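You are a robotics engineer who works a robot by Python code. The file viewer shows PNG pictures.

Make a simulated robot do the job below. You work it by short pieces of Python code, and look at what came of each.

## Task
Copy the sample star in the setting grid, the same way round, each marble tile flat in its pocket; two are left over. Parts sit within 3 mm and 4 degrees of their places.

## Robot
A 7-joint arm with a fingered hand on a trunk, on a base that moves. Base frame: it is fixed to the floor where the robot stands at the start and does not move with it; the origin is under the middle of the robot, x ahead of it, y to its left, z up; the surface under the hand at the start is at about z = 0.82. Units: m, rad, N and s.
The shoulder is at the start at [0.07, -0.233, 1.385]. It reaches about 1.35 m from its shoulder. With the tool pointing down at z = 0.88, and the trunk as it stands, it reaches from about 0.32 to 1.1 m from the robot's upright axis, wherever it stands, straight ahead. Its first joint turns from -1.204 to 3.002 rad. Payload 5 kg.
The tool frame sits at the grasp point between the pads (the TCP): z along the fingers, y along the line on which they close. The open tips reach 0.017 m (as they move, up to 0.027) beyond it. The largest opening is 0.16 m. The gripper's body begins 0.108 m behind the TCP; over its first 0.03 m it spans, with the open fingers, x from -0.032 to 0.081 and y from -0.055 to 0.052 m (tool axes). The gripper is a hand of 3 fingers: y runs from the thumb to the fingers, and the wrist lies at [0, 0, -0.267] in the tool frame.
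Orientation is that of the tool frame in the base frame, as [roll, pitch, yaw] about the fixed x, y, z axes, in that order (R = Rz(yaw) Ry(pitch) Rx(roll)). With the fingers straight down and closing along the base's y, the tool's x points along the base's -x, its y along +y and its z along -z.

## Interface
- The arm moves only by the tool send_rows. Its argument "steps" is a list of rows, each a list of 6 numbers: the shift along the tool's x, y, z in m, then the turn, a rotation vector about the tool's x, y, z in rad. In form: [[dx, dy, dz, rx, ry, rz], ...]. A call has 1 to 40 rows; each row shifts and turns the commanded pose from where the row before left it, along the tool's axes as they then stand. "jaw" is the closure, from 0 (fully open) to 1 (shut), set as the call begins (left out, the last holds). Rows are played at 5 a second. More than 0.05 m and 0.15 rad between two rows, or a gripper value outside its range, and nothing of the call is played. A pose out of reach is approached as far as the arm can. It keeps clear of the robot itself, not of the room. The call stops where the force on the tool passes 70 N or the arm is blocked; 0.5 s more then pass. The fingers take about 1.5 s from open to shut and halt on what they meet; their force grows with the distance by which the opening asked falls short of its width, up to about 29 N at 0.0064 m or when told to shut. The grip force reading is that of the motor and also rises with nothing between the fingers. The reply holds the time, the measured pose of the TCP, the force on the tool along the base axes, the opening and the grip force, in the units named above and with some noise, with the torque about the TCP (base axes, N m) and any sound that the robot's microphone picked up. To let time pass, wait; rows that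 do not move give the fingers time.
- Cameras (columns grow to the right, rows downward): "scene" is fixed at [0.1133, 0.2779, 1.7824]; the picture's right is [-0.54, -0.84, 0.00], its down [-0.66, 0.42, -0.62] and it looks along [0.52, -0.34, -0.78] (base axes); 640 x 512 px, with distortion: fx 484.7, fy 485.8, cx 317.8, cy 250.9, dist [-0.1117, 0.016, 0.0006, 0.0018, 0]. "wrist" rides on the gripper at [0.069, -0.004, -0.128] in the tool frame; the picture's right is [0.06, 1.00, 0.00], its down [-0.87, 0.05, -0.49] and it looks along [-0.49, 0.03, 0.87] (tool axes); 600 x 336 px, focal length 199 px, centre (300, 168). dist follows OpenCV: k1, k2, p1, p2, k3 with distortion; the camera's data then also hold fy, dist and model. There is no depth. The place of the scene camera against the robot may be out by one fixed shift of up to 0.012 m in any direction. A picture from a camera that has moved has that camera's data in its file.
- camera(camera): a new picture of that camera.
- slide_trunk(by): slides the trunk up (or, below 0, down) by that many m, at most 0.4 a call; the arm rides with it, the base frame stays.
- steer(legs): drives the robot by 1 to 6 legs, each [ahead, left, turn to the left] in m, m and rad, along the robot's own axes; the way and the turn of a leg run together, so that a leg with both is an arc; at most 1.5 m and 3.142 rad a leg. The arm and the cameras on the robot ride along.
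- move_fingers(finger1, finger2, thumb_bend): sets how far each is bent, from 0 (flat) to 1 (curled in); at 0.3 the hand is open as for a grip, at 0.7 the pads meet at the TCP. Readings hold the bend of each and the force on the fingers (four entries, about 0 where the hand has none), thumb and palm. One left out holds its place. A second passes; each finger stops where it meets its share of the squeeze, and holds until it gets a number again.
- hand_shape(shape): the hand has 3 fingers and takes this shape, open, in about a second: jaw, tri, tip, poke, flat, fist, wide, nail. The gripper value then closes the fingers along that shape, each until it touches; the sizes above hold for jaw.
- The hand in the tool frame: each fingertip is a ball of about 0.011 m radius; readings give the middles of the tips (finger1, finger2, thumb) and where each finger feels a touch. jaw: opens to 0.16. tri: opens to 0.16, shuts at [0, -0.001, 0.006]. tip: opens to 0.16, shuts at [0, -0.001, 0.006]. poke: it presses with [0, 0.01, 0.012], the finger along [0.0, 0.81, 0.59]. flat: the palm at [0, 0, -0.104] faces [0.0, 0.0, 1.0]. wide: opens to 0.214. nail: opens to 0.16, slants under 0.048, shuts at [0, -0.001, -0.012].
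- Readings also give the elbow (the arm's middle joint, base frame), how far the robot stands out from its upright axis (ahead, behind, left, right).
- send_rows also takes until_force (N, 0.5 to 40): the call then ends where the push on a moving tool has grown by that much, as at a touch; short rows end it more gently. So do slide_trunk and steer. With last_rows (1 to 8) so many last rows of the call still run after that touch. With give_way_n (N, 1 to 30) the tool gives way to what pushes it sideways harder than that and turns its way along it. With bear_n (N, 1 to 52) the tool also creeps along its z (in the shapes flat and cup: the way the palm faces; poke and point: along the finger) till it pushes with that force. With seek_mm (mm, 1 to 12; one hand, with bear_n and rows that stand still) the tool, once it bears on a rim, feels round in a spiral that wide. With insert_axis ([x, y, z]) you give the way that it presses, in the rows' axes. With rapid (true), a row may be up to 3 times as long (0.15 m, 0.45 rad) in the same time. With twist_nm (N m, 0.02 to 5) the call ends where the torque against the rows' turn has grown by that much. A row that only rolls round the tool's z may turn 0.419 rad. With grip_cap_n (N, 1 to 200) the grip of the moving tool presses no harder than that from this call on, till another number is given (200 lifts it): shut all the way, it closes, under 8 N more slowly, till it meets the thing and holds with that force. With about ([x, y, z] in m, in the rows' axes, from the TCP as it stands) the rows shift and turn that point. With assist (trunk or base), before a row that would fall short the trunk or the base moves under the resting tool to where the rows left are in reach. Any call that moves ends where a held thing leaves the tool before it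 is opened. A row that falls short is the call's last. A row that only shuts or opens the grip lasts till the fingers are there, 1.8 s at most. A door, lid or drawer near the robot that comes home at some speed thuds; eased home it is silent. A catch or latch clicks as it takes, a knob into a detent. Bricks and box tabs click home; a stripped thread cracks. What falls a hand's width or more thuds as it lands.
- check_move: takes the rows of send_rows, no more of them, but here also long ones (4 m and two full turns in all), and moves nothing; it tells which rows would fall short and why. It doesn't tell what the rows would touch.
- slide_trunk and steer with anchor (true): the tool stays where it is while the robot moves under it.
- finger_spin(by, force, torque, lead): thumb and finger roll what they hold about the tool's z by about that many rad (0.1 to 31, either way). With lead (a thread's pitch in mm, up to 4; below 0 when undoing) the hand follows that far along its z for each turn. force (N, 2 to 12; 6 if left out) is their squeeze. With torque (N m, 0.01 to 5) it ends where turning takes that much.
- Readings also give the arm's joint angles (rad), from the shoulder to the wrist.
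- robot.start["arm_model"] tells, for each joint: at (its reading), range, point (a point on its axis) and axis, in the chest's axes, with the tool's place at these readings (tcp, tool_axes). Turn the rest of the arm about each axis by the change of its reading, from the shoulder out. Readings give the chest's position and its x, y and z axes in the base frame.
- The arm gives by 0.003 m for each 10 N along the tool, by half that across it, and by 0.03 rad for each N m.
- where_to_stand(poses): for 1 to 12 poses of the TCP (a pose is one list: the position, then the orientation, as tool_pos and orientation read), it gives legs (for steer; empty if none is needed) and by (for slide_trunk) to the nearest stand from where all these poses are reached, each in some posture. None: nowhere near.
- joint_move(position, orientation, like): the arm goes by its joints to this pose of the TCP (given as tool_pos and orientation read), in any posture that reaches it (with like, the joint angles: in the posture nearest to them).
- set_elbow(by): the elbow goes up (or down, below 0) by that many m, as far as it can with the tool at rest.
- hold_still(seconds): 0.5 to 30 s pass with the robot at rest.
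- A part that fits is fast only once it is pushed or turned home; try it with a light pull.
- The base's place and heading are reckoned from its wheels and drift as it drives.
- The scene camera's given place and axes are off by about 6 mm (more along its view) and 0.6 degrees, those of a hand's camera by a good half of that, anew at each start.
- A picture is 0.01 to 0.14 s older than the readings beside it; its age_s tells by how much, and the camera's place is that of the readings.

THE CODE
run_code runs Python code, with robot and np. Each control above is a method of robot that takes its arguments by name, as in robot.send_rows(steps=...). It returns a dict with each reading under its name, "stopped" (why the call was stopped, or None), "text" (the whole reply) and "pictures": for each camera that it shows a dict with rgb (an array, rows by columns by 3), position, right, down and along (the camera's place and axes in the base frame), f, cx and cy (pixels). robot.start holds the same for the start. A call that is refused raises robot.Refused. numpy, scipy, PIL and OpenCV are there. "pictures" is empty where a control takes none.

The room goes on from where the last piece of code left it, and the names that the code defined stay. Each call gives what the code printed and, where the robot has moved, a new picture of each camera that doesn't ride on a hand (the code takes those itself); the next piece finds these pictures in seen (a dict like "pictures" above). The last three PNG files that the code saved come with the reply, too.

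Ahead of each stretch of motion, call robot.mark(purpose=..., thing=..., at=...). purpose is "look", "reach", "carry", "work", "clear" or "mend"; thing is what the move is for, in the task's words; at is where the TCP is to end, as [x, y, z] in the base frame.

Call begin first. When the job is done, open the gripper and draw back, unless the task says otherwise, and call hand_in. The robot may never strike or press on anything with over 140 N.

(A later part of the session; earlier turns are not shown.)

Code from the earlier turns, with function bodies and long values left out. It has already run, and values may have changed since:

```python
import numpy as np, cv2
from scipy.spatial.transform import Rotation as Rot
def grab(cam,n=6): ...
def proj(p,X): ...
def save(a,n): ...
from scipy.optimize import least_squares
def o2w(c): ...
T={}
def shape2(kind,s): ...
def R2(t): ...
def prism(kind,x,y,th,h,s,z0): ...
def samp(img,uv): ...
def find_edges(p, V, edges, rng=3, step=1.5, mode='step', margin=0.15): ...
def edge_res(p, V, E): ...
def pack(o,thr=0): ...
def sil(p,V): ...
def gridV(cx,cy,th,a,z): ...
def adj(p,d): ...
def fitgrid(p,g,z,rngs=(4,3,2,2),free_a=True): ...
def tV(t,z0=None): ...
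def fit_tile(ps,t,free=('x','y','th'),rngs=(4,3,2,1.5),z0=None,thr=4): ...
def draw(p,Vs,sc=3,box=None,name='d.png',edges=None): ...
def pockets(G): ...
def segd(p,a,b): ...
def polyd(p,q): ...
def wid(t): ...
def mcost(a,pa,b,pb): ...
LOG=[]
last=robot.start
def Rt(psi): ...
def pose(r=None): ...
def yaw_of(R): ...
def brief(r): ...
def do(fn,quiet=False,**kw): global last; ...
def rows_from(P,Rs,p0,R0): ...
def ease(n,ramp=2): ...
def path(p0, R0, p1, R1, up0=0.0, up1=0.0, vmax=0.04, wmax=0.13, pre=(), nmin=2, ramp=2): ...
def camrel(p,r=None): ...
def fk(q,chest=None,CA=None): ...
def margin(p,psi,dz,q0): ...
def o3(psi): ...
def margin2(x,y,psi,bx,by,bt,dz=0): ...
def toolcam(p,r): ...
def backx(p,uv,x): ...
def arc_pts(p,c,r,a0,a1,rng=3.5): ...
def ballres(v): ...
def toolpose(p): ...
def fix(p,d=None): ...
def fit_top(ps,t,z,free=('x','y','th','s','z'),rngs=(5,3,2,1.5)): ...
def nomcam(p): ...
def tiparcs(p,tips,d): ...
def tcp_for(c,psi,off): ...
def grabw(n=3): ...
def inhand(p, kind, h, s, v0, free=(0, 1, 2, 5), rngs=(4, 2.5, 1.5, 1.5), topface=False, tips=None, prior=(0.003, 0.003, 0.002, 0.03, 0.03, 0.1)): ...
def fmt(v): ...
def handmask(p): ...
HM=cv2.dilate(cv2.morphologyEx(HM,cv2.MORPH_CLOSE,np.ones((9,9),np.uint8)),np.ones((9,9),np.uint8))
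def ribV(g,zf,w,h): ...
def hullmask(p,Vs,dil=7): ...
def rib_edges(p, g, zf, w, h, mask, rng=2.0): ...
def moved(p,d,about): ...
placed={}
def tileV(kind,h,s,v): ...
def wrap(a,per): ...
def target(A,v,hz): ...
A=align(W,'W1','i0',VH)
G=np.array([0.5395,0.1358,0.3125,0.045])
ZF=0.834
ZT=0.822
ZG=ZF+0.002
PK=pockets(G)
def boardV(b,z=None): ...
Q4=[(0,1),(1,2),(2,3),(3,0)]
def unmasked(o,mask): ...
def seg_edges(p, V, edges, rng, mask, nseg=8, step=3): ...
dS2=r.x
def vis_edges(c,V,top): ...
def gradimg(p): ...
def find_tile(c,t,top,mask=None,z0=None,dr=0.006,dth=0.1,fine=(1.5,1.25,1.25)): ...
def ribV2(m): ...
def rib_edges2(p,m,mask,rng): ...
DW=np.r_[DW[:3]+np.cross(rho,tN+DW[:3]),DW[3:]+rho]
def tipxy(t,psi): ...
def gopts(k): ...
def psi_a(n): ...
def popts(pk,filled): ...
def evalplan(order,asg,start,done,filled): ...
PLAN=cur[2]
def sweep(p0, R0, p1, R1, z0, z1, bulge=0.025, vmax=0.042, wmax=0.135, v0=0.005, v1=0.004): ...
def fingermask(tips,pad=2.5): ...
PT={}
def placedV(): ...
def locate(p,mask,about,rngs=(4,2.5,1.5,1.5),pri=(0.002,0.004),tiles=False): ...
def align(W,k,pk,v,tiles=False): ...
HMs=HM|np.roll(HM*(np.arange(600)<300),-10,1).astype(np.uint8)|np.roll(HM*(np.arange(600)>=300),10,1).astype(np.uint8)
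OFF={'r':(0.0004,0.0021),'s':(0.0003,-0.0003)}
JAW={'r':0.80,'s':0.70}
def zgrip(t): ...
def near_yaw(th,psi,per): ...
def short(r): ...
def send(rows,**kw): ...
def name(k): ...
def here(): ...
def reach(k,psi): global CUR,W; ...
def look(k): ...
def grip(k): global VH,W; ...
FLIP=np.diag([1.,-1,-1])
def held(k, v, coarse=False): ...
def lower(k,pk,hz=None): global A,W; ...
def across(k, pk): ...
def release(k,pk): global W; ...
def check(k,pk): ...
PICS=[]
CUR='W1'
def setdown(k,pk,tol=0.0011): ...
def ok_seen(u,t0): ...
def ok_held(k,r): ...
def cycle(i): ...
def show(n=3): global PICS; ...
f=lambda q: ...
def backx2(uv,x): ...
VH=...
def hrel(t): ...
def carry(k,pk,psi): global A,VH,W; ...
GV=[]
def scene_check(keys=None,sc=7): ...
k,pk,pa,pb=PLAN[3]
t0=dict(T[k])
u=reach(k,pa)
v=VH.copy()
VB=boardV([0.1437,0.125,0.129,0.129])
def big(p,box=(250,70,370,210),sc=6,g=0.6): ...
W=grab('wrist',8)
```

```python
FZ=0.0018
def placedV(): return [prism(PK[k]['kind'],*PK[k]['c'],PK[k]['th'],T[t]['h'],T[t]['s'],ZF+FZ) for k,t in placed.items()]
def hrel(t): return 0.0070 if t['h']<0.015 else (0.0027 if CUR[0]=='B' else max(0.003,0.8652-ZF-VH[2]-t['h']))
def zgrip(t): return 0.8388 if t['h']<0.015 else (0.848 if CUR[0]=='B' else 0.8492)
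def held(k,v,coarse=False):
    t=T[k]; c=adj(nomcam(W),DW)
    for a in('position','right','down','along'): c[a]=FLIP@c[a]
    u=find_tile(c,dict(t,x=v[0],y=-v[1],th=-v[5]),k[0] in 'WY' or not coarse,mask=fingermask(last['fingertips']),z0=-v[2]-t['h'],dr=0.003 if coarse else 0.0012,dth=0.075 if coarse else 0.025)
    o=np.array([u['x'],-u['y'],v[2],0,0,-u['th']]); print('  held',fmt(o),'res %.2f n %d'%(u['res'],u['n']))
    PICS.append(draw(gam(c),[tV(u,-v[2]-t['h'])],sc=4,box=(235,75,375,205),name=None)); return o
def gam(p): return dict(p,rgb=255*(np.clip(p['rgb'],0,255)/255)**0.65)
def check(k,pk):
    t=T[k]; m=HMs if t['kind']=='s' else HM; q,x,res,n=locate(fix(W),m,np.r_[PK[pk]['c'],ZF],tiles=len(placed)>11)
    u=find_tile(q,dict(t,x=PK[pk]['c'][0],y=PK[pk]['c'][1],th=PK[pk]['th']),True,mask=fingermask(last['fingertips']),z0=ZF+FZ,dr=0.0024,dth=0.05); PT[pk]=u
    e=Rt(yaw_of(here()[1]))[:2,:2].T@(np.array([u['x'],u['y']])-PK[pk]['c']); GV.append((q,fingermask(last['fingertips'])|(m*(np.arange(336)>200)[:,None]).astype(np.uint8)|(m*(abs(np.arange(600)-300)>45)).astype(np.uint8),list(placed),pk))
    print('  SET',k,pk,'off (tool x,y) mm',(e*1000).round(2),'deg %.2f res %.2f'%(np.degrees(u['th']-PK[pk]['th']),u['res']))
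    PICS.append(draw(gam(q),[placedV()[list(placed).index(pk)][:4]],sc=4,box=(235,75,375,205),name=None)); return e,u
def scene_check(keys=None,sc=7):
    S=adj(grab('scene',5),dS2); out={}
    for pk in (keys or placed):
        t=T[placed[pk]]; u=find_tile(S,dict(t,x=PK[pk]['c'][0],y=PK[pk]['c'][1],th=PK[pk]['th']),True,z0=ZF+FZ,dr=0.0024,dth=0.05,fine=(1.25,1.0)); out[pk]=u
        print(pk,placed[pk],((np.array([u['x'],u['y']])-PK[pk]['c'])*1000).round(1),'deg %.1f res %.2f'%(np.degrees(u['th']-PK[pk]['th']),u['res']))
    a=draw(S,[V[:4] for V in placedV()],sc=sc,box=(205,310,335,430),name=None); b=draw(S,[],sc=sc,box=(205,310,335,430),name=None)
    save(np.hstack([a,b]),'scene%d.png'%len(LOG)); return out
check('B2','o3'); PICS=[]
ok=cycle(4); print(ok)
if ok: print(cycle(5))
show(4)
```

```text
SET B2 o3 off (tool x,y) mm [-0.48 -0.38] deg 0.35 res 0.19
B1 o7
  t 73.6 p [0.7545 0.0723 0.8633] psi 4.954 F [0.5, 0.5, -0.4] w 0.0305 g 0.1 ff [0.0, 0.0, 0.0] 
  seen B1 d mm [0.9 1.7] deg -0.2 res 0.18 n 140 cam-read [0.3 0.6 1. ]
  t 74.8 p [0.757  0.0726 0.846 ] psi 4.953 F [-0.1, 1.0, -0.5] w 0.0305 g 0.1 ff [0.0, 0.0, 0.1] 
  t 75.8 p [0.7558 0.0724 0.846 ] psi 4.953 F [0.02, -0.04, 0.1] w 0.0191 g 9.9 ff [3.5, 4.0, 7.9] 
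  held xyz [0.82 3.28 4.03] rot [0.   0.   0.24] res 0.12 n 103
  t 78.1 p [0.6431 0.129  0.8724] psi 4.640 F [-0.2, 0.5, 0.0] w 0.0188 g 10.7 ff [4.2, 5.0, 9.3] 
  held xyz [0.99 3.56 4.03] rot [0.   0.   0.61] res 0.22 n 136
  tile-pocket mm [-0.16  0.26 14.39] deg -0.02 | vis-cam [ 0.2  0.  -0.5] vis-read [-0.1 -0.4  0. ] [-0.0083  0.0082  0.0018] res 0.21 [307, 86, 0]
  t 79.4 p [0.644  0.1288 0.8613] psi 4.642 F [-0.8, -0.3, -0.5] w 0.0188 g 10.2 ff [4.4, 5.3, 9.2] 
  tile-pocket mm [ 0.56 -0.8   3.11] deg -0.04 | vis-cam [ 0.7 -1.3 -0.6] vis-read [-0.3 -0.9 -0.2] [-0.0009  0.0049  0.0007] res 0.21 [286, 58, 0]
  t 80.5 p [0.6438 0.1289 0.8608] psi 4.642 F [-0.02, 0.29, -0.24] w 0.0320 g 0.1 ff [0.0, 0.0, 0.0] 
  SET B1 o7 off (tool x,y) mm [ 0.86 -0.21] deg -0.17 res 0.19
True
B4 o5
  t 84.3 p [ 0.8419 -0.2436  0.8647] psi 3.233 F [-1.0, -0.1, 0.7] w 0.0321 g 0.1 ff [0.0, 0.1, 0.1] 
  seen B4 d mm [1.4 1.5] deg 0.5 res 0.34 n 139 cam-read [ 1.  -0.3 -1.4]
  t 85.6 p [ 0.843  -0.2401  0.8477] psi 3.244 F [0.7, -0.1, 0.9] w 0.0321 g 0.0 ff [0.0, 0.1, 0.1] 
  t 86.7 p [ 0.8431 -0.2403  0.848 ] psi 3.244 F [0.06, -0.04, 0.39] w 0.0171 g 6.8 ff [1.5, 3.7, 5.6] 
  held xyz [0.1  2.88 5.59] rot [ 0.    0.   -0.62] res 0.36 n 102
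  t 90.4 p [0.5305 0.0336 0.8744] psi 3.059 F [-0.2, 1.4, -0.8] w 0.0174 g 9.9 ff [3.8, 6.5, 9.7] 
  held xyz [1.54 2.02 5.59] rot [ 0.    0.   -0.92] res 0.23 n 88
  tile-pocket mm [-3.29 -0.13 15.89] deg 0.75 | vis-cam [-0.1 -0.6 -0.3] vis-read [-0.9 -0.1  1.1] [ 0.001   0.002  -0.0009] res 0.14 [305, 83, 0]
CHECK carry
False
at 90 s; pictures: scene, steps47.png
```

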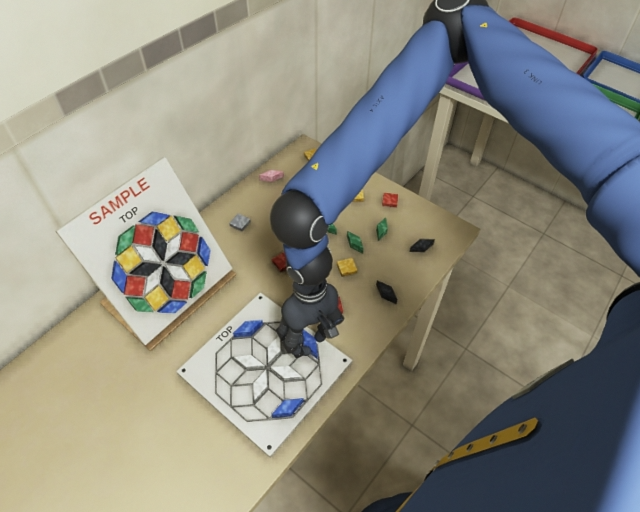

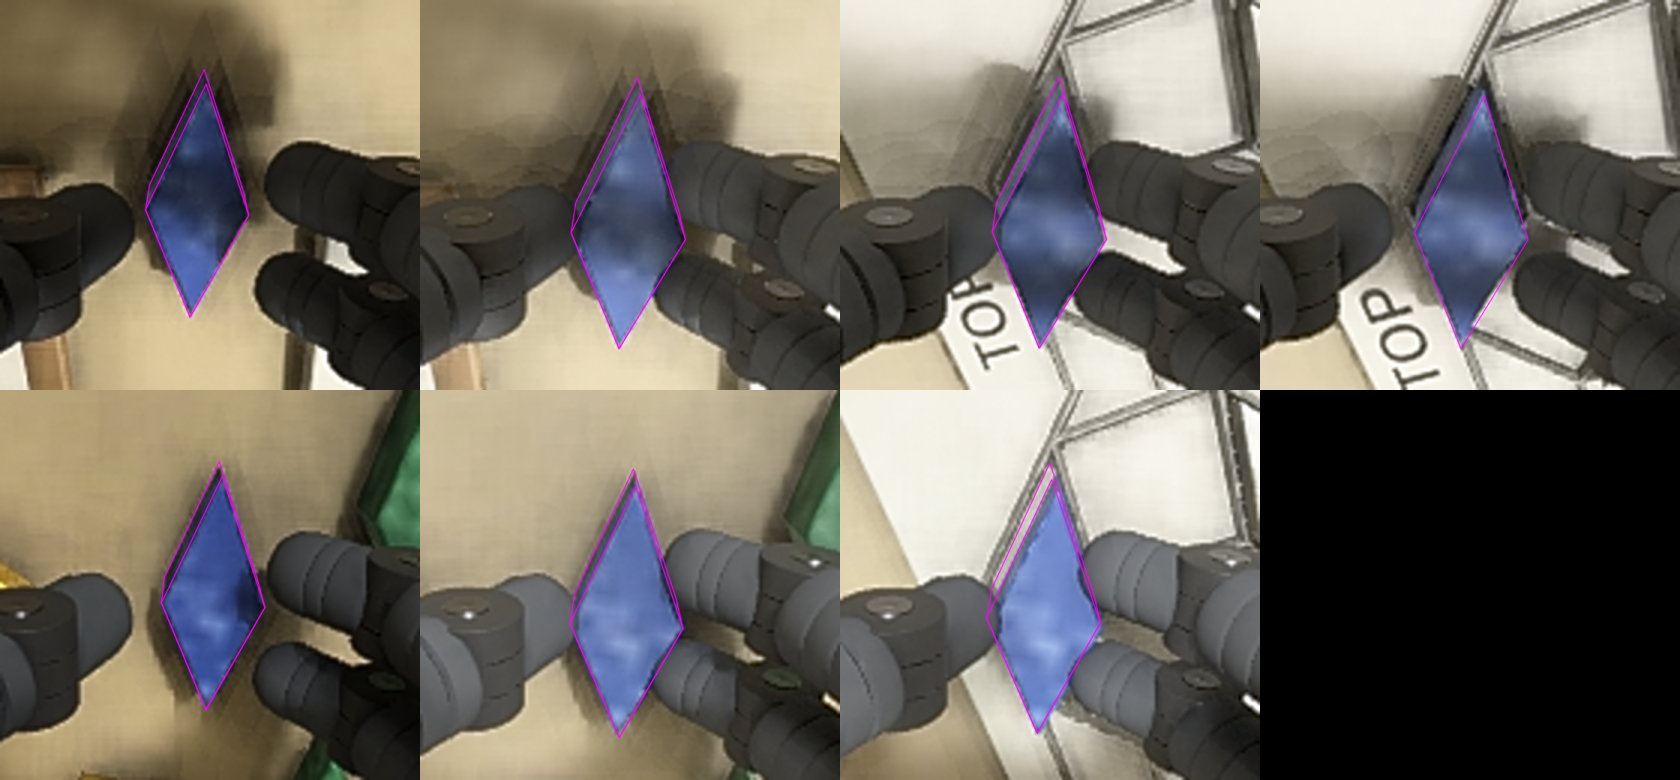

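```python
k,pk,pa,pb=PLAN[5]
W=grab('wrist',8)
for l in LOG[-3:]: print(l[2]['fingertips'],l[2].get('touch'),l[2]['finger forces'],l[2]['width'])
c=adj(nomcam(W),DW)
v2,res,n,c_,V=inhand(W,'r',0.02,0.038,VH,free=range(6),topface=True,tips=last['fingertips'],rngs=(2.5,1.5,1.5),prior=(0.003,0.003,0.002,0.1,0.1,0.1)); print(fmt(v2),res,n)
save(np.hstack([big(GV[-3][0],sc=5,g=0.7),big(W,sc=5,g=0.9),draw(c,[V],sc=5,box=(250,70,370,210),name=None)]),'a.png')
```

```text
[[0.0152, 0.0271, 0.0058], [-0.015, 0.0271, 0.0076], [-0.0004, -0.0279, 0.0053]] None [0.0, 0.1, 0.1, 0.1, 0.1, 0.1] 0.0321
[[0.015, 0.0199, 0.0069], [-0.015, 0.0209, 0.0071], [-0.0001, -0.0212, 0.0052]] [[0.0116, 0.0119, 0.0058], [-0.013, 0.0142, 0.0067], [-0.0006, -0.0119, 0.0069]] [1.5, 3.7, 0.0, 0.0, 5.6, 0.0] 0.0171
[[0.0149, 0.0205, 0.0053], [-0.0148, 0.0195, 0.0068], [-0.0001, -0.0212, 0.0052]] [[0.0115, 0.0124, 0.0073], [-0.0117, 0.0129, 0.0075], [-0.001, -0.0122, 0.007]] [3.8, 6.5, 0.0, 0.0, 9.7, 0.0] 0.0174
xyz [ 5.38  2.44 -1.07] rot [-3.28 -0.48  0.15] 0.0853033594260817 99
at 90 s; pictures: a.png
```

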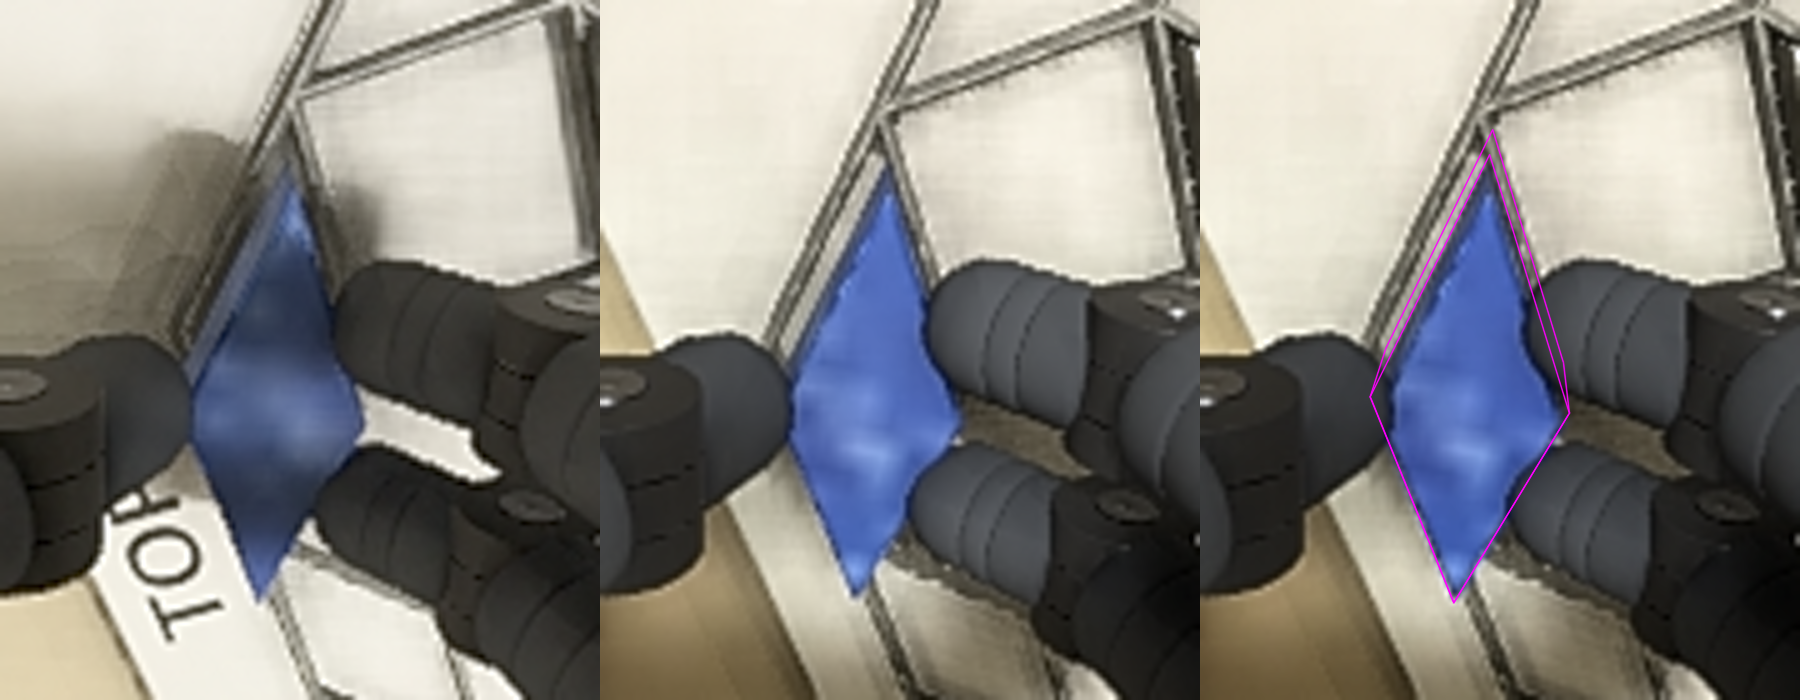

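```python
held0=held
def held(k,v,coarse=False):
    if coarse: return held0(k,v,True)
    t=T[k]; c=adj(nomcam(W),DW); m=fingermask(last['fingertips'],pad=1.5); v0=v.copy(); v=v.copy(); fr=[0,1,5]
    for rng in (1.5,1.25,1.25):
        V=tileV(t['kind'],t['h'],t['s'],v); s=[tuple(sorted(e)) for e in sil(c,V)]; uv=proj(c,V); ed=[]
        for i,j in Q4:
            d=uv[j]-uv[i]; nn=np.array([-d[1],d[0]])/np.linalg.norm(d); gap=abs(((uv[i+4]+uv[j+4]-uv[i]-uv[j])/2)@nn)
            if tuple(sorted((i,j))) in s or gap<1.2 or gap>3.2 or k[0] in 'WY': ed.append((i,j))
        E=pack(unmasked(find_edges(c,V,ed,rng=rng,step=1.0,margin=0.06),m),6)
        def f(x):
            u=v.copy(); u[fr]=x; return np.r_[edge_res(c,tileV(t['kind'],t['h'],t['s'],u),E),(x-v0[fr])/[0.0005,0.0005,0.012]]
        r=least_squares(f,v[fr],loss='soft_l1',f_scale=0.4,x_scale=[.001,.001,.03]); v[fr]=r.x
    print('  held',fmt(v),'res %.2f n %d'%(np.median(abs(r.fun)),len(r.fun)),ed)
    PICS.append(draw(gam(c),[tileV(t['kind'],t['h'],t['s'],v)],sc=4,box=(235,75,375,205),name=None)); return v
v=np.array([0.0001,0.00288,0.00559,0,0,np.radians(-0.62)]); VH=held(k,v); A=align(W,k,pk,VH)
if abs(VH-v)[:2].max()<0.001:
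    ok=setdown(k,pk); print(ok)
    if ok: print(cycle(6))
show(3)
```

```text
held xyz [0.4  2.88 5.59] rot [0.   0.   0.19] res 0.12 n 67 [(0, 1), (1, 2), (2, 3)]
  tile-pocket mm [-2.09  0.62 15.88] deg -0.36 | vis-cam [-0.1 -0.6 -0.3] vis-read [-0.9 -0.1  1.1] [ 0.001   0.0021 -0.001 ] res 0.14 [304, 83, 0]
  t 91.4 p [0.533  0.0331 0.8619] psi 3.061 F [-0.3, 1.0, 0.1] w 0.0174 g 10.4 ff [3.9, 6.4, 9.5] 
  tile-pocket mm [ 0.21 -0.67  3.32] deg -0.33 | vis-cam [-0.9 -0.5  0.6] vis-read [-1.2 -0.9  1. ] [-0.002   0.0006 -0.0013] res 0.15 [285, 56, 0]
  t 92.6 p [0.5328 0.033  0.862 ] psi 3.061 F [-0.15, -0.14, -0.07] w 0.0324 g 0.0 ff [0.0, 0.0, 0.0] 
  SET B4 o5 off (tool x,y) mm [-0.73 -0.41] deg -0.74 res 0.21
True
B3 o1
  t 95.7 p [ 0.7778 -0.1342  0.8656] psi 3.172 F [0.0, 0.0, -0.1] w 0.0325 g 0.0 ff [0.0, 0.0, 0.1] 
  seen B3 d mm [-0.5  1.6] deg 0.3 res 0.35 n 146 cam-read [-0.5 -0.1  0.7]
  t 96.8 p [ 0.7779 -0.1326  0.848 ] psi 3.170 F [-0.1, -0.4, -0.6] w 0.0325 g 0.0 ff [0.0, 0.0, 0.0] 
  t 97.9 p [ 0.7782 -0.1339  0.8472] psi 3.170 F [0.01, 0.2, 0.1] w 0.0206 g 9.7 ff [3.0, 2.6, 5.9] 
  held xyz [0.59 1.97 5.16] rot [ 0.    0.   -0.66] res 0.33 n 110
  t 101.6 p [0.546  0.2331 0.8758] psi 3.049 F [0.3, -0.7, -1.2] w 0.0194 g 10.3 ff [4.1, 4.3, 8.1] 
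  held xyz [1.   2.58 5.16] rot [ 0.   0.  -0.1] res 0.09 n 76 [(0, 1), (1, 2), (2, 3)]
  tile-pocket mm [-1.9  -0.43 15.48] deg -0.51 | vis-cam [ 0.4 -0.6 -0.2] vis-read [ 0.4 -0.4 -1.2] [-0.0027  0.0007  0.0008] res 0.14 [309, 56, 0]
  t 102.8 p [0.5487 0.234  0.8613] psi 3.058 F [0.4, -0.6, 0.0] w 0.0194 g 9.8 ff [4.1, 4.1, 8.6] 
  tile-pocket mm [0.77 0.01 2.76] deg 0.00 | vis-cam [-0.8 -0.4 -0.6] vis-read [ 0.4 -0.8  0.6] [-0.0028  0.0019  0.0004] res 0.16 [297, 49, 0]
  t 104.0 p [0.5487 0.2342 0.8615] psi 3.058 F [-0.16, -0.19, 0.08] w 0.0305 g 0.0 ff [0.1, 0.0, 0.0] 
  SET B3 o1 off (tool x,y) mm [-0.99  0.16] deg -0.42 res 0.10
True
at 104 s; pictures: scene, steps55.png
```

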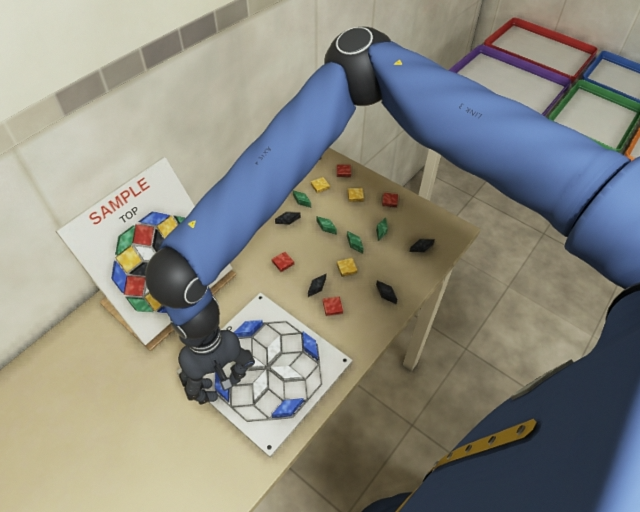

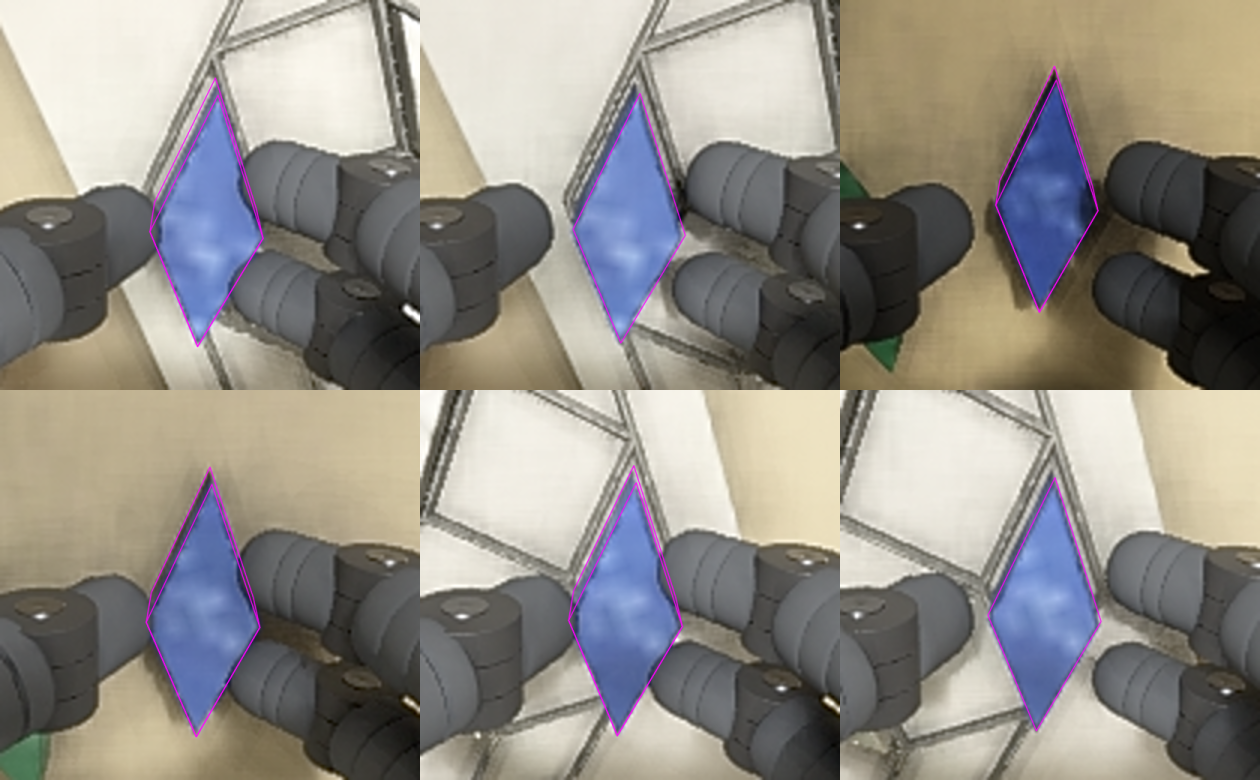

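```python
def reach(k,psi,jaw=None):
    global W,CUR
    CUR=k; t=T[k]; per=np.pi if t['kind']=='r' else np.pi/2; psi=near_yaw(t['th'],psi,per); xy=tcp_for([t['x'],t['y']+0.0012],psi,OFF[t['kind']])
    robot.mark(purpose='reach',thing=name(k),at=[float(xy[0]),float(xy[1]),zgrip(t)])
    p0,R0=here()
    rows=sweep(p0,R0,np.r_[xy,zgrip(t)+(0.022 if t['h']<0.015 else 0.018)],Rt(psi),0.882,0.872)
    c=robot.check_move(steps=rows+[[0,0,0.023,0,0,0]])['text']
    assert c.startswith('every row'),c
    r=send(rows,**({} if jaw is None else dict(jaw=jaw))); assert not r['stopped']
    W=grabw(); return look(k)
OFF['r']=(0.0004,0.0026)
k,pk,pa,pb=PLAN[7]; t0=dict(T[k]); u=reach(k,pa,jaw=JAW['s']); print(last['fingertips'])
scene_check()
if ok_seen(u,t0):
    r=grip(k); print(r['fingertips'],r.get('touch'))
show(2)
```

```text
t 109.2 p [ 0.9468 -0.2569  0.8627] psi 3.042 F [-0.3, 1.1, -0.5] w 0.0466 g 0.0 ff [0.0, 0.0, 0.1] 
  seen Y3 d mm [-0.6  3.6] deg 1.4 res 0.25 n 183 cam-read [-1.5  0.6 -0.2]
[[0.0159, 0.0343, 0.0064], [-0.0147, 0.0341, 0.006], [-0.0001, -0.0358, 0.0052]]
i0 W1 [-0.   0.4] deg 1.0 res 0.11
i4 W3 [0.1 0. ] deg -0.8 res 0.14
i6 W4 [ 1.  -0.5] deg -0.9 res 0.09
i2 W2 [-0.7  0.1] deg 0.5 res 0.11
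o3 B2 [0.9 1.8] deg 1.2 res 0.13
o7 B1 [0.3 0.1] deg 0.2 res 0.10
o5 B4 [-1.1 -1.5] deg 1.6 res 0.16
o1 B3 [ 2.3 -0.2] deg 0.1 res 0.12
  t 111.7 p [ 0.9484 -0.2545  0.8392] psi 3.054 F [0.4, 0.2, -0.6] w 0.0464 g 0.2 ff [0.0, 0.0, 0.1] stopped in row 10: the force on the tool changed by as much 
  t 112.9 p [ 0.9484 -0.2545  0.8392] psi 3.054 F [-0.12, -0.11, 0.15] w 0.0349 g 8.6 ff [4.1, 3.2, 7.2] 
  held xyz [0.44 0.55 7.13] rot [ 0.    0.   -0.63] res 0.13 n 150
[[0.015, 0.0277, 0.0082], [-0.0152, 0.0293, 0.0058], [-0.0005, -0.0289, 0.0047]] [[0.0142, 0.0191, 0.0071], [-0.0156, 0.0196, 0.0064], [0.0, -0.0202, 0.0066]]
at 113 s; pictures: scene, scene56.png, steps58.png
```

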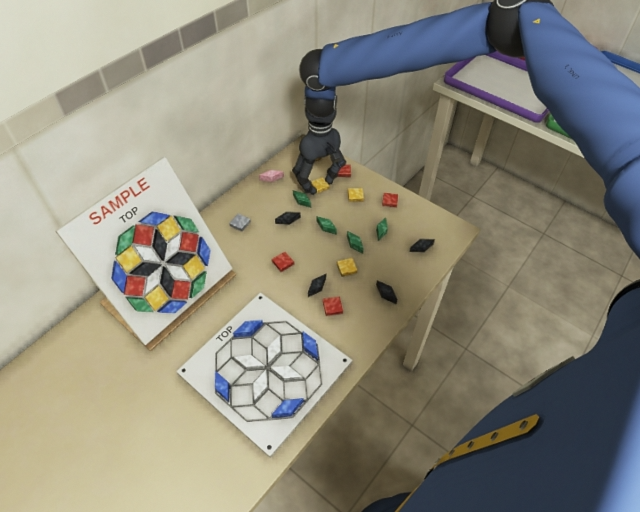

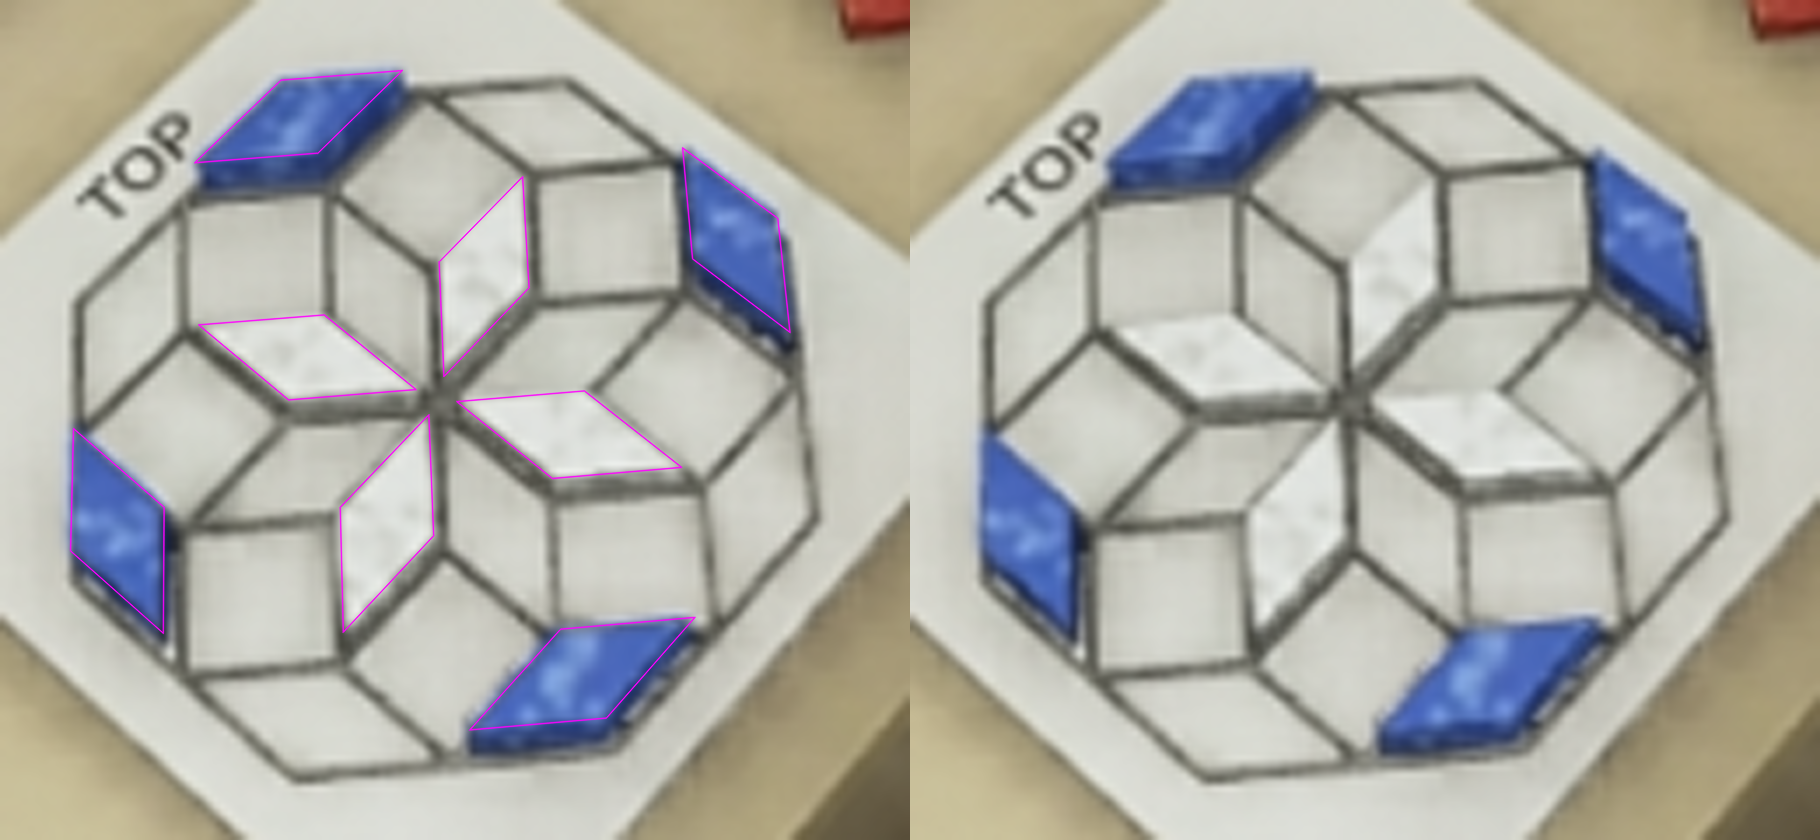

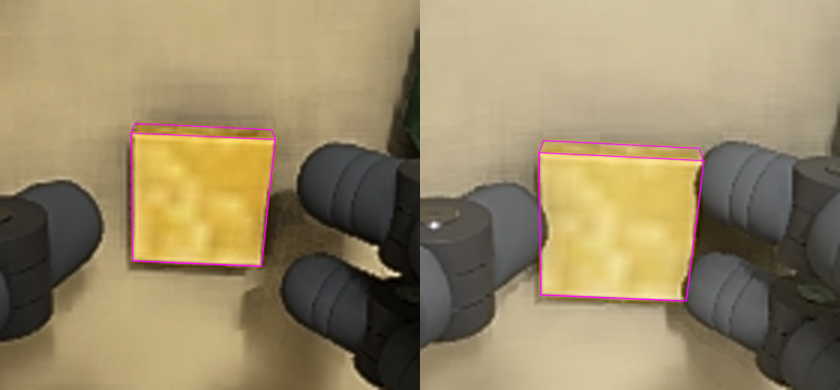

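```python
OFF['s']=(0.0003,0.0004)
v=VH.copy(); carry(k,pk,pb)
draw(gam(A['q']),[A['Vw'],gridV(*G,ZG),VB],sc=2.5,name='a.png')
if abs(VH-v)[:2].max()<0.0012 and np.linalg.norm(A['x'][:3])<0.004: print(setdown(k,pk))
show(2)
```

```text
t 117.0 p [0.6075 0.0998 0.8735] psi 3.441 F [-0.3, -0.3, -1.3] w 0.0345 g 7.8 ff [4.3, 3.4, 7.3] 
  held xyz [0.29 0.48 7.13] rot [ 0.    0.   -0.97] res 0.21 n 125 [(0, 1), (1, 2), (2, 3), (3, 0)]
  tile-pocket mm [-1.37 -0.6  22.85] deg 0.31 | vis-cam [-0.  -0.1 -0.1] vis-read [-0.5  0.   0.5] [-0.0019  0.0018 -0.0012] res 0.16 [205, 71, 0]
  t 118.2 p [0.609  0.101  0.8588] psi 3.441 F [0.5, -0.9, -1.0] w 0.0345 g 8.8 ff [4.1, 3.3, 7.2] 
  tile-pocket mm [-0.55 -0.61  7.39] deg 0.44 | vis-cam [-1.2 -1.  -0.6] vis-read [-1.2 -1.2 -0.3] [0.0005 0.0024 0.0031] res 0.13 [178, 72, 0]
  t 119.4 p [0.6093 0.1008 0.8587] psi 3.441 F [-0.04, 0.15, -0.43] w 0.0467 g 0.2 ff [0.0, 0.0, 0.1] 
  SET Y3 s7 off (tool x,y) mm [-0.1  -0.63] deg 0.27 res 0.17
True
at 119 s; pictures: scene, a.png, steps61.png
```

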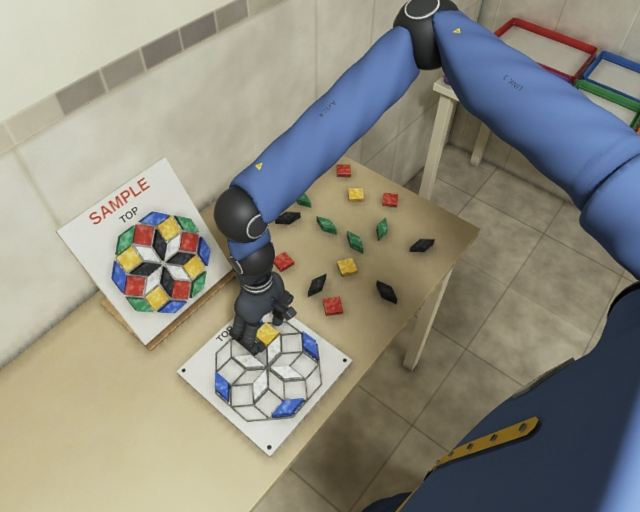

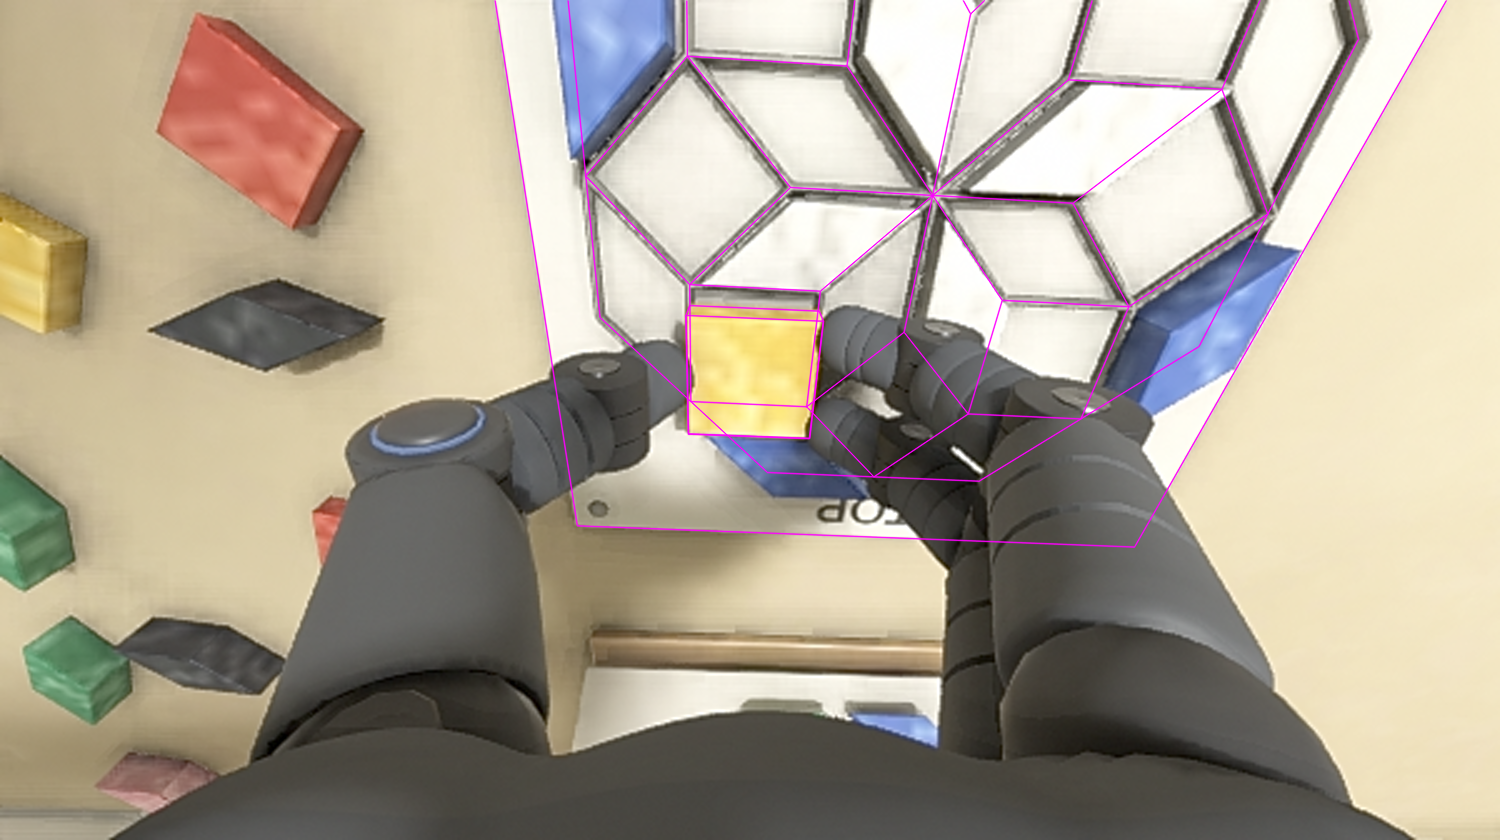

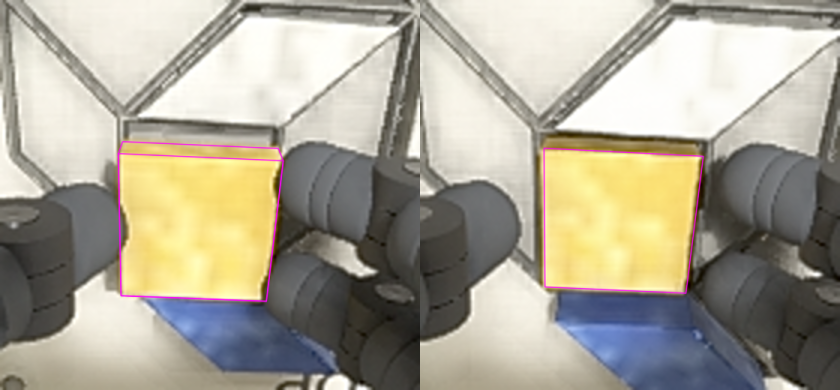

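```python
ok=cycle(8); print(ok)
if ok: print(cycle(9))
show(4)
```

```text
R2 s0
  t 122.0 p [ 0.7698 -0.0351  0.8603] psi 3.223 F [-0.5, 0.6, 0.2] w 0.0468 g 0.1 ff [0.0, 0.0, 0.1] 
  seen R2 d mm [-0.2  1.2] deg -0.8 res 0.28 n 133 cam-read [-0.3  0.1 -0.1]
  t 124.6 p [ 0.77   -0.033   0.8391] psi 3.216 F [0.7, -0.3, -0.1] w 0.0470 g 0.2 ff [0.0, 0.0, 0.0] stopped in row 10: the force on the tool changed by as much 
  t 125.8 p [ 0.7696 -0.0329  0.8387] psi 3.205 F [-0.12, 0.1, 0.36] w 0.0359 g 8.0 ff [3.3, 3.3, 6.5] 
  held xyz [0.32 0.35 6.62] rot [0.   0.   0.15] res 0.34 n 110
  t 128.5 p [0.6125 0.1582 0.8716] psi 2.675 F [-0.5, 0.3, -0.3] w 0.0351 g 7.8 ff [3.3, 3.3, 6.4] 
  held xyz [0.06 0.07 6.62] rot [ 0.    0.   -0.59] res 0.37 n 130 [(0, 1), (1, 2), (2, 3), (3, 0)]
  tile-pocket mm [-0.13 -1.95 22.16] deg 0.71 | vis-cam [ 0.   0.7 -0.1] vis-read [-0.1 -0.8  1.2] [-0.0029 -0.0006 -0.0025] res 0.14 [196, 83, 0]
  t 129.6 p [0.6127 0.1606 0.858 ] psi 2.666 F [0.1, 0.2, -0.1] w 0.0351 g 8.1 ff [3.4, 3.4, 6.7] 
  tile-pocket mm [0.51 0.16 7.41] deg 0.40 | vis-cam [-0.6  0.5 -0.5] vis-read [ 0.4 -1.1  0. ] [-0.0013  0.0012 -0.0016] res 0.12 [199, 62, 0]
  t 131.4 p [0.613  0.1611 0.858 ] psi 2.666 F [-0.07, 0.27, 0.01] w 0.0475 g 0.0 ff [0.1, 0.9, 1.7] 
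  SET R2 s0 off (tool x,y) mm [-0.47 -1.23] deg 0.41 res 0.41
True
R1 s4
  t 134.2 p [ 0.5968 -0.0647  0.8602] psi 2.728 F [0.1, 0.5, -0.2] w 0.0472 g 0.0 ff [0.0, 0.0, 0.0] 
  seen R1 d mm [ 0.4 -0.1] deg -0.4 res 0.15 n 139 cam-read [ 0.9 -2.3 -1.5]
  t 136.8 p [ 0.5981 -0.0656  0.84  ] psi 2.738 F [-0.5, 0.9, 0.9] w 0.0472 g 0.0 ff [0.7, 0.4, 0.0] stopped in row 10: the force on the tool changed by as much 
  t 138.2 p [ 0.5981 -0.0657  0.8397] psi 2.738 F [0.12, 0.43, 1.11] w 0.0360 g 8.5 ff [3.9, 3.9, 7.2] 
  held xyz [-0.05 -0.29  6.88] rot [0.   0.   0.21] res 0.25 n 116
  t 140.8 p [0.4667 0.1144 0.8745] psi 2.673 F [0.0, 1.0, -0.6] w 0.0360 g 8.0 ff [3.6, 3.8, 7.1] 
  held xyz [-0.42 -0.55  6.88] rot [ 0.    0.   -0.07] res 0.18 n 127 [(0, 1), (1, 2), (2, 3), (3, 0)]
  tile-pocket mm [-0.05  0.34 24.7 ] deg 0.35 | vis-cam [-0.3 -0.9  0.9] vis-read [-0.4 -1.3  1.1] [-0.0018 -0.0011 -0.    ] res 0.10 [104, 111, 0]
  t 142.0 p [0.4666 0.1135 0.8581] psi 2.664 F [-1.4, -0.6, -0.4] w 0.0360 g 7.8 ff [3.6, 3.8, 7.1] 
  tile-pocket mm [ 0.45 -0.03  8.1 ] deg -0.13 | vis-cam [-0.6  0.5  0.1] vis-read [ 0.1 -0.7  0.9] [-0.0016 -0.0001  0.0023] res 0.08 [94, 101, 0]
  t 143.2 p [0.4659 0.1147 0.8571] psi 2.664 F [-0.03, -0.16, -0.22] w 0.0466 g 0.1 ff [0.1, 0.0, 0.0] 
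  SET R1 s4 off (tool x,y) mm [-0.37 -0.  ] deg 1.24 res 0.24
True
at 143 s; pictures: scene, steps73.png
```

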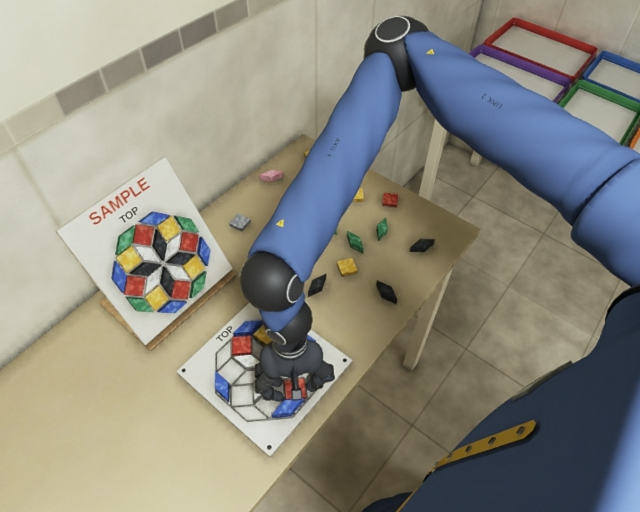

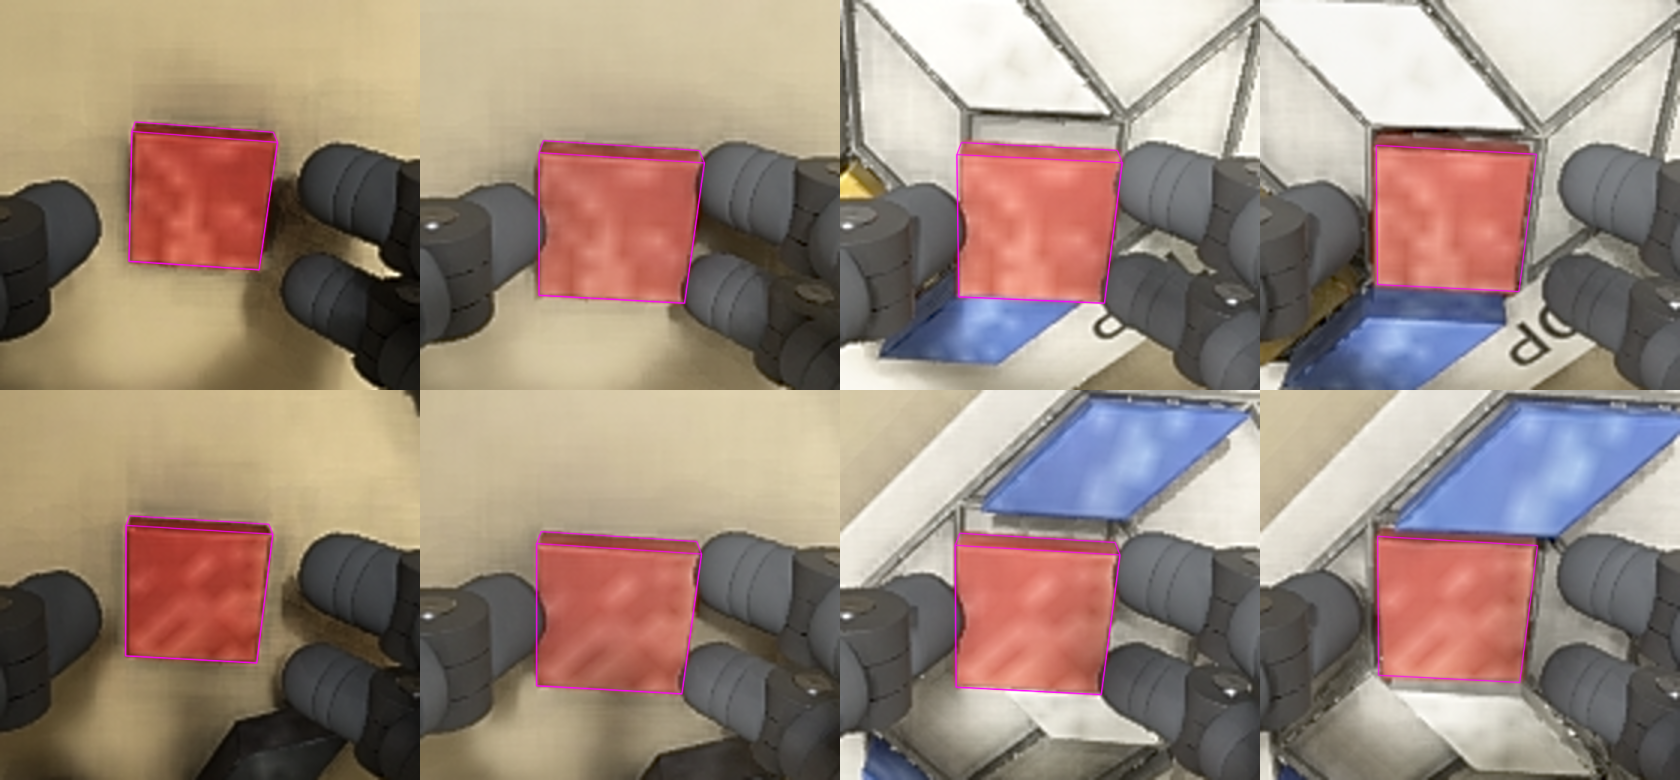

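```python
def tile6(pk,v):
    t=T[placed[pk]]; q=shape2(t['kind'],t['s']+v[6]); L=np.vstack([np.c_[q,np.zeros(4)],np.c_[q,np.full(4,-t['h'])]])
    return L@(Rot.from_rotvec([v[3],v[4],0])*Rot.from_rotvec([0,0,PK[pk]['th']+v[5]])).as_matrix().T+np.r_[PK[pk]['c'],ZF+FZ+t['h']]+v[:3]
def flat(pk,views,verbose=True):
    v=np.zeros(7); 
    if pk in PT: v[:2]=(np.array([PT[pk]['x'],PT[pk]['y']])-PK[pk]['c']).clip(-0.001,0.001)
    vs=[]
    for q,m,pl,_ in views:
        if pk not in pl: continue
        V=tile6(pk,v); d=((V-q['position'])@q['along']).min()
        if d<0.04: continue
        dist=np.linalg.norm(V[0,:2]*0+PK[pk]['c']-q['position'][:2])
        occ=[tile6(j,np.zeros(7)) for j in pl if j!=pk and T[placed[j]]['h']>T[placed[pk]]['h']]
        occ=[np.vstack([U[:4],U[4:]+[0,0,0.01]]) for U in occ]
        vs.append((q,m|hullmask(q,occ,5)))
    for rng in (3,2,1.5,1.25):
        V=tile6(pk,v); Es=[]
        for q,m in vs:
            s=[tuple(sorted(e)) for e in sil(q,V)]; uv=proj(q,V); ed=[]
            for i,j in Q4:
                d=uv[j]-uv[i]; nn=np.array([-d[1],d[0]])/np.linalg.norm(d); gap=abs(((uv[i+4]+uv[j+4]-uv[i]-uv[j])/2)@nn)
                if tuple(sorted((i,j))) in s or gap>2*rng+2: ed.append((i,j))
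            E=pack(unmasked(find_edges(q,V,ed,rng=rng,step=2.0,margin=0.1),m),8)
            if len(E[0])>5: Es.append((q,E))
        if not Es: print(pk,'no view'); return
        r=least_squares(lambda x:np.concatenate([edge_res(q,tile6(pk,x),E) for q,E in Es]+[x/[.003,.003,.003,.1,.1,.05,.0005]]),v,loss='cauchy',f_scale=0.4,x_scale=[.001]*3+[.03]*3+[.001]); v=r.x
    if verbose: print(pk,placed[pk],'xy',(v[:2]*1000).round(1),'z %.1f tilt'%(v[2]*1000),np.degrees(v[3:5]).round(1),'yaw %.1f size %.1f'%(np.degrees(v[5]),v[6]*1000),'corners z',((tile6(pk,v)[:4,2]-ZF-FZ-T[placed[pk]]['h'])*1000).round(1),'views',len(Es),'res %.2f'%np.median(abs(r.fun)))
    return v
for pk_ in placed: flat(pk_,GV)
save(np.hstack([big(GV[-3][0],box=(230,70,380,210),sc=6,g=0.8),big(GV[-1][0],box=(230,70,380,210),sc=6,g=0.8)]),'a.png')
```

```text
i0 W1 xy [-0.3  0.6] z 0.3 tilt [-1.4 -1.2] yaw 1.3 size 0.1 corners z [ 0.4 -0.1  0.3  0.8] views 5 res 0.11
i4 W3 xy [-0.5 -0.1] z 0.3 tilt [-0.2 -0. ] yaw -0.5 size -0.3 corners z [0.3 0.3 0.2 0.2] views 13 res 0.19
i6 W4 xy [ 0.7 -0.3] z 0.5 tilt [ 0.7 -0.7] yaw -1.1 size -0.4 corners z [0.4 0.8 0.6 0.2] views 10 res 0.17
i2 W2 xy [-0.7  0.5] z 0.2 tilt [0.5 0.2] yaw 1.1 size -0.3 corners z [ 0.5  0.2 -0.1  0.3] views 9 res 0.13
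o3 B2 xy [0.3 1.5] z -0.6 tilt [ 0.6 -3.6] yaw 0.3 size -0.7 corners z [-1.2  0.2 -0.1 -1.5] views 7 res 0.20
o7 B1 xy [-0.   0.1] z 0.1 tilt [-2.1 -3.7] yaw -0.6 size -0.8 corners z [-0.9 -0.8  1.2  1.1] views 3 res 0.15
o5 B4 xy [ 1.1 -0.6] z -0.5 tilt [-0.1 -0.5] yaw 0.6 size -0.5 corners z [-0.1 -0.5 -0.8 -0.4] views 7 res 0.16
o1 B3 xy [ 1.8 -0. ] z -0.4 tilt [-0.5  0.4] yaw 0.7 size -0.3 corners z [-0.1 -0.2 -0.6 -0.5] views 7 res 0.15
s7 Y3 xy [ 0.1 -0.6] z 0.6 tilt [-0.2 -0.7] yaw 0.4 size -0.3 corners z [0.6 0.2 0.5 1. ] views 2 res 0.12
s0 R2 xy [ 0.2 -1.2] z -0.1 tilt [-0.8 -1.4] yaw -0.5 size -1.2 corners z [ 0.4 -0.7 -0.6  0.5] views 1 res 0.16
s4 R1 xy [ 1.2 -0.6] z -1.3 tilt [2.5 0.5] yaw 1.6 size -0.1 corners z [-1.5 -2.6 -1.1 -0.1] views 1 res 0.14
at 143 s; pictures: a.png
```

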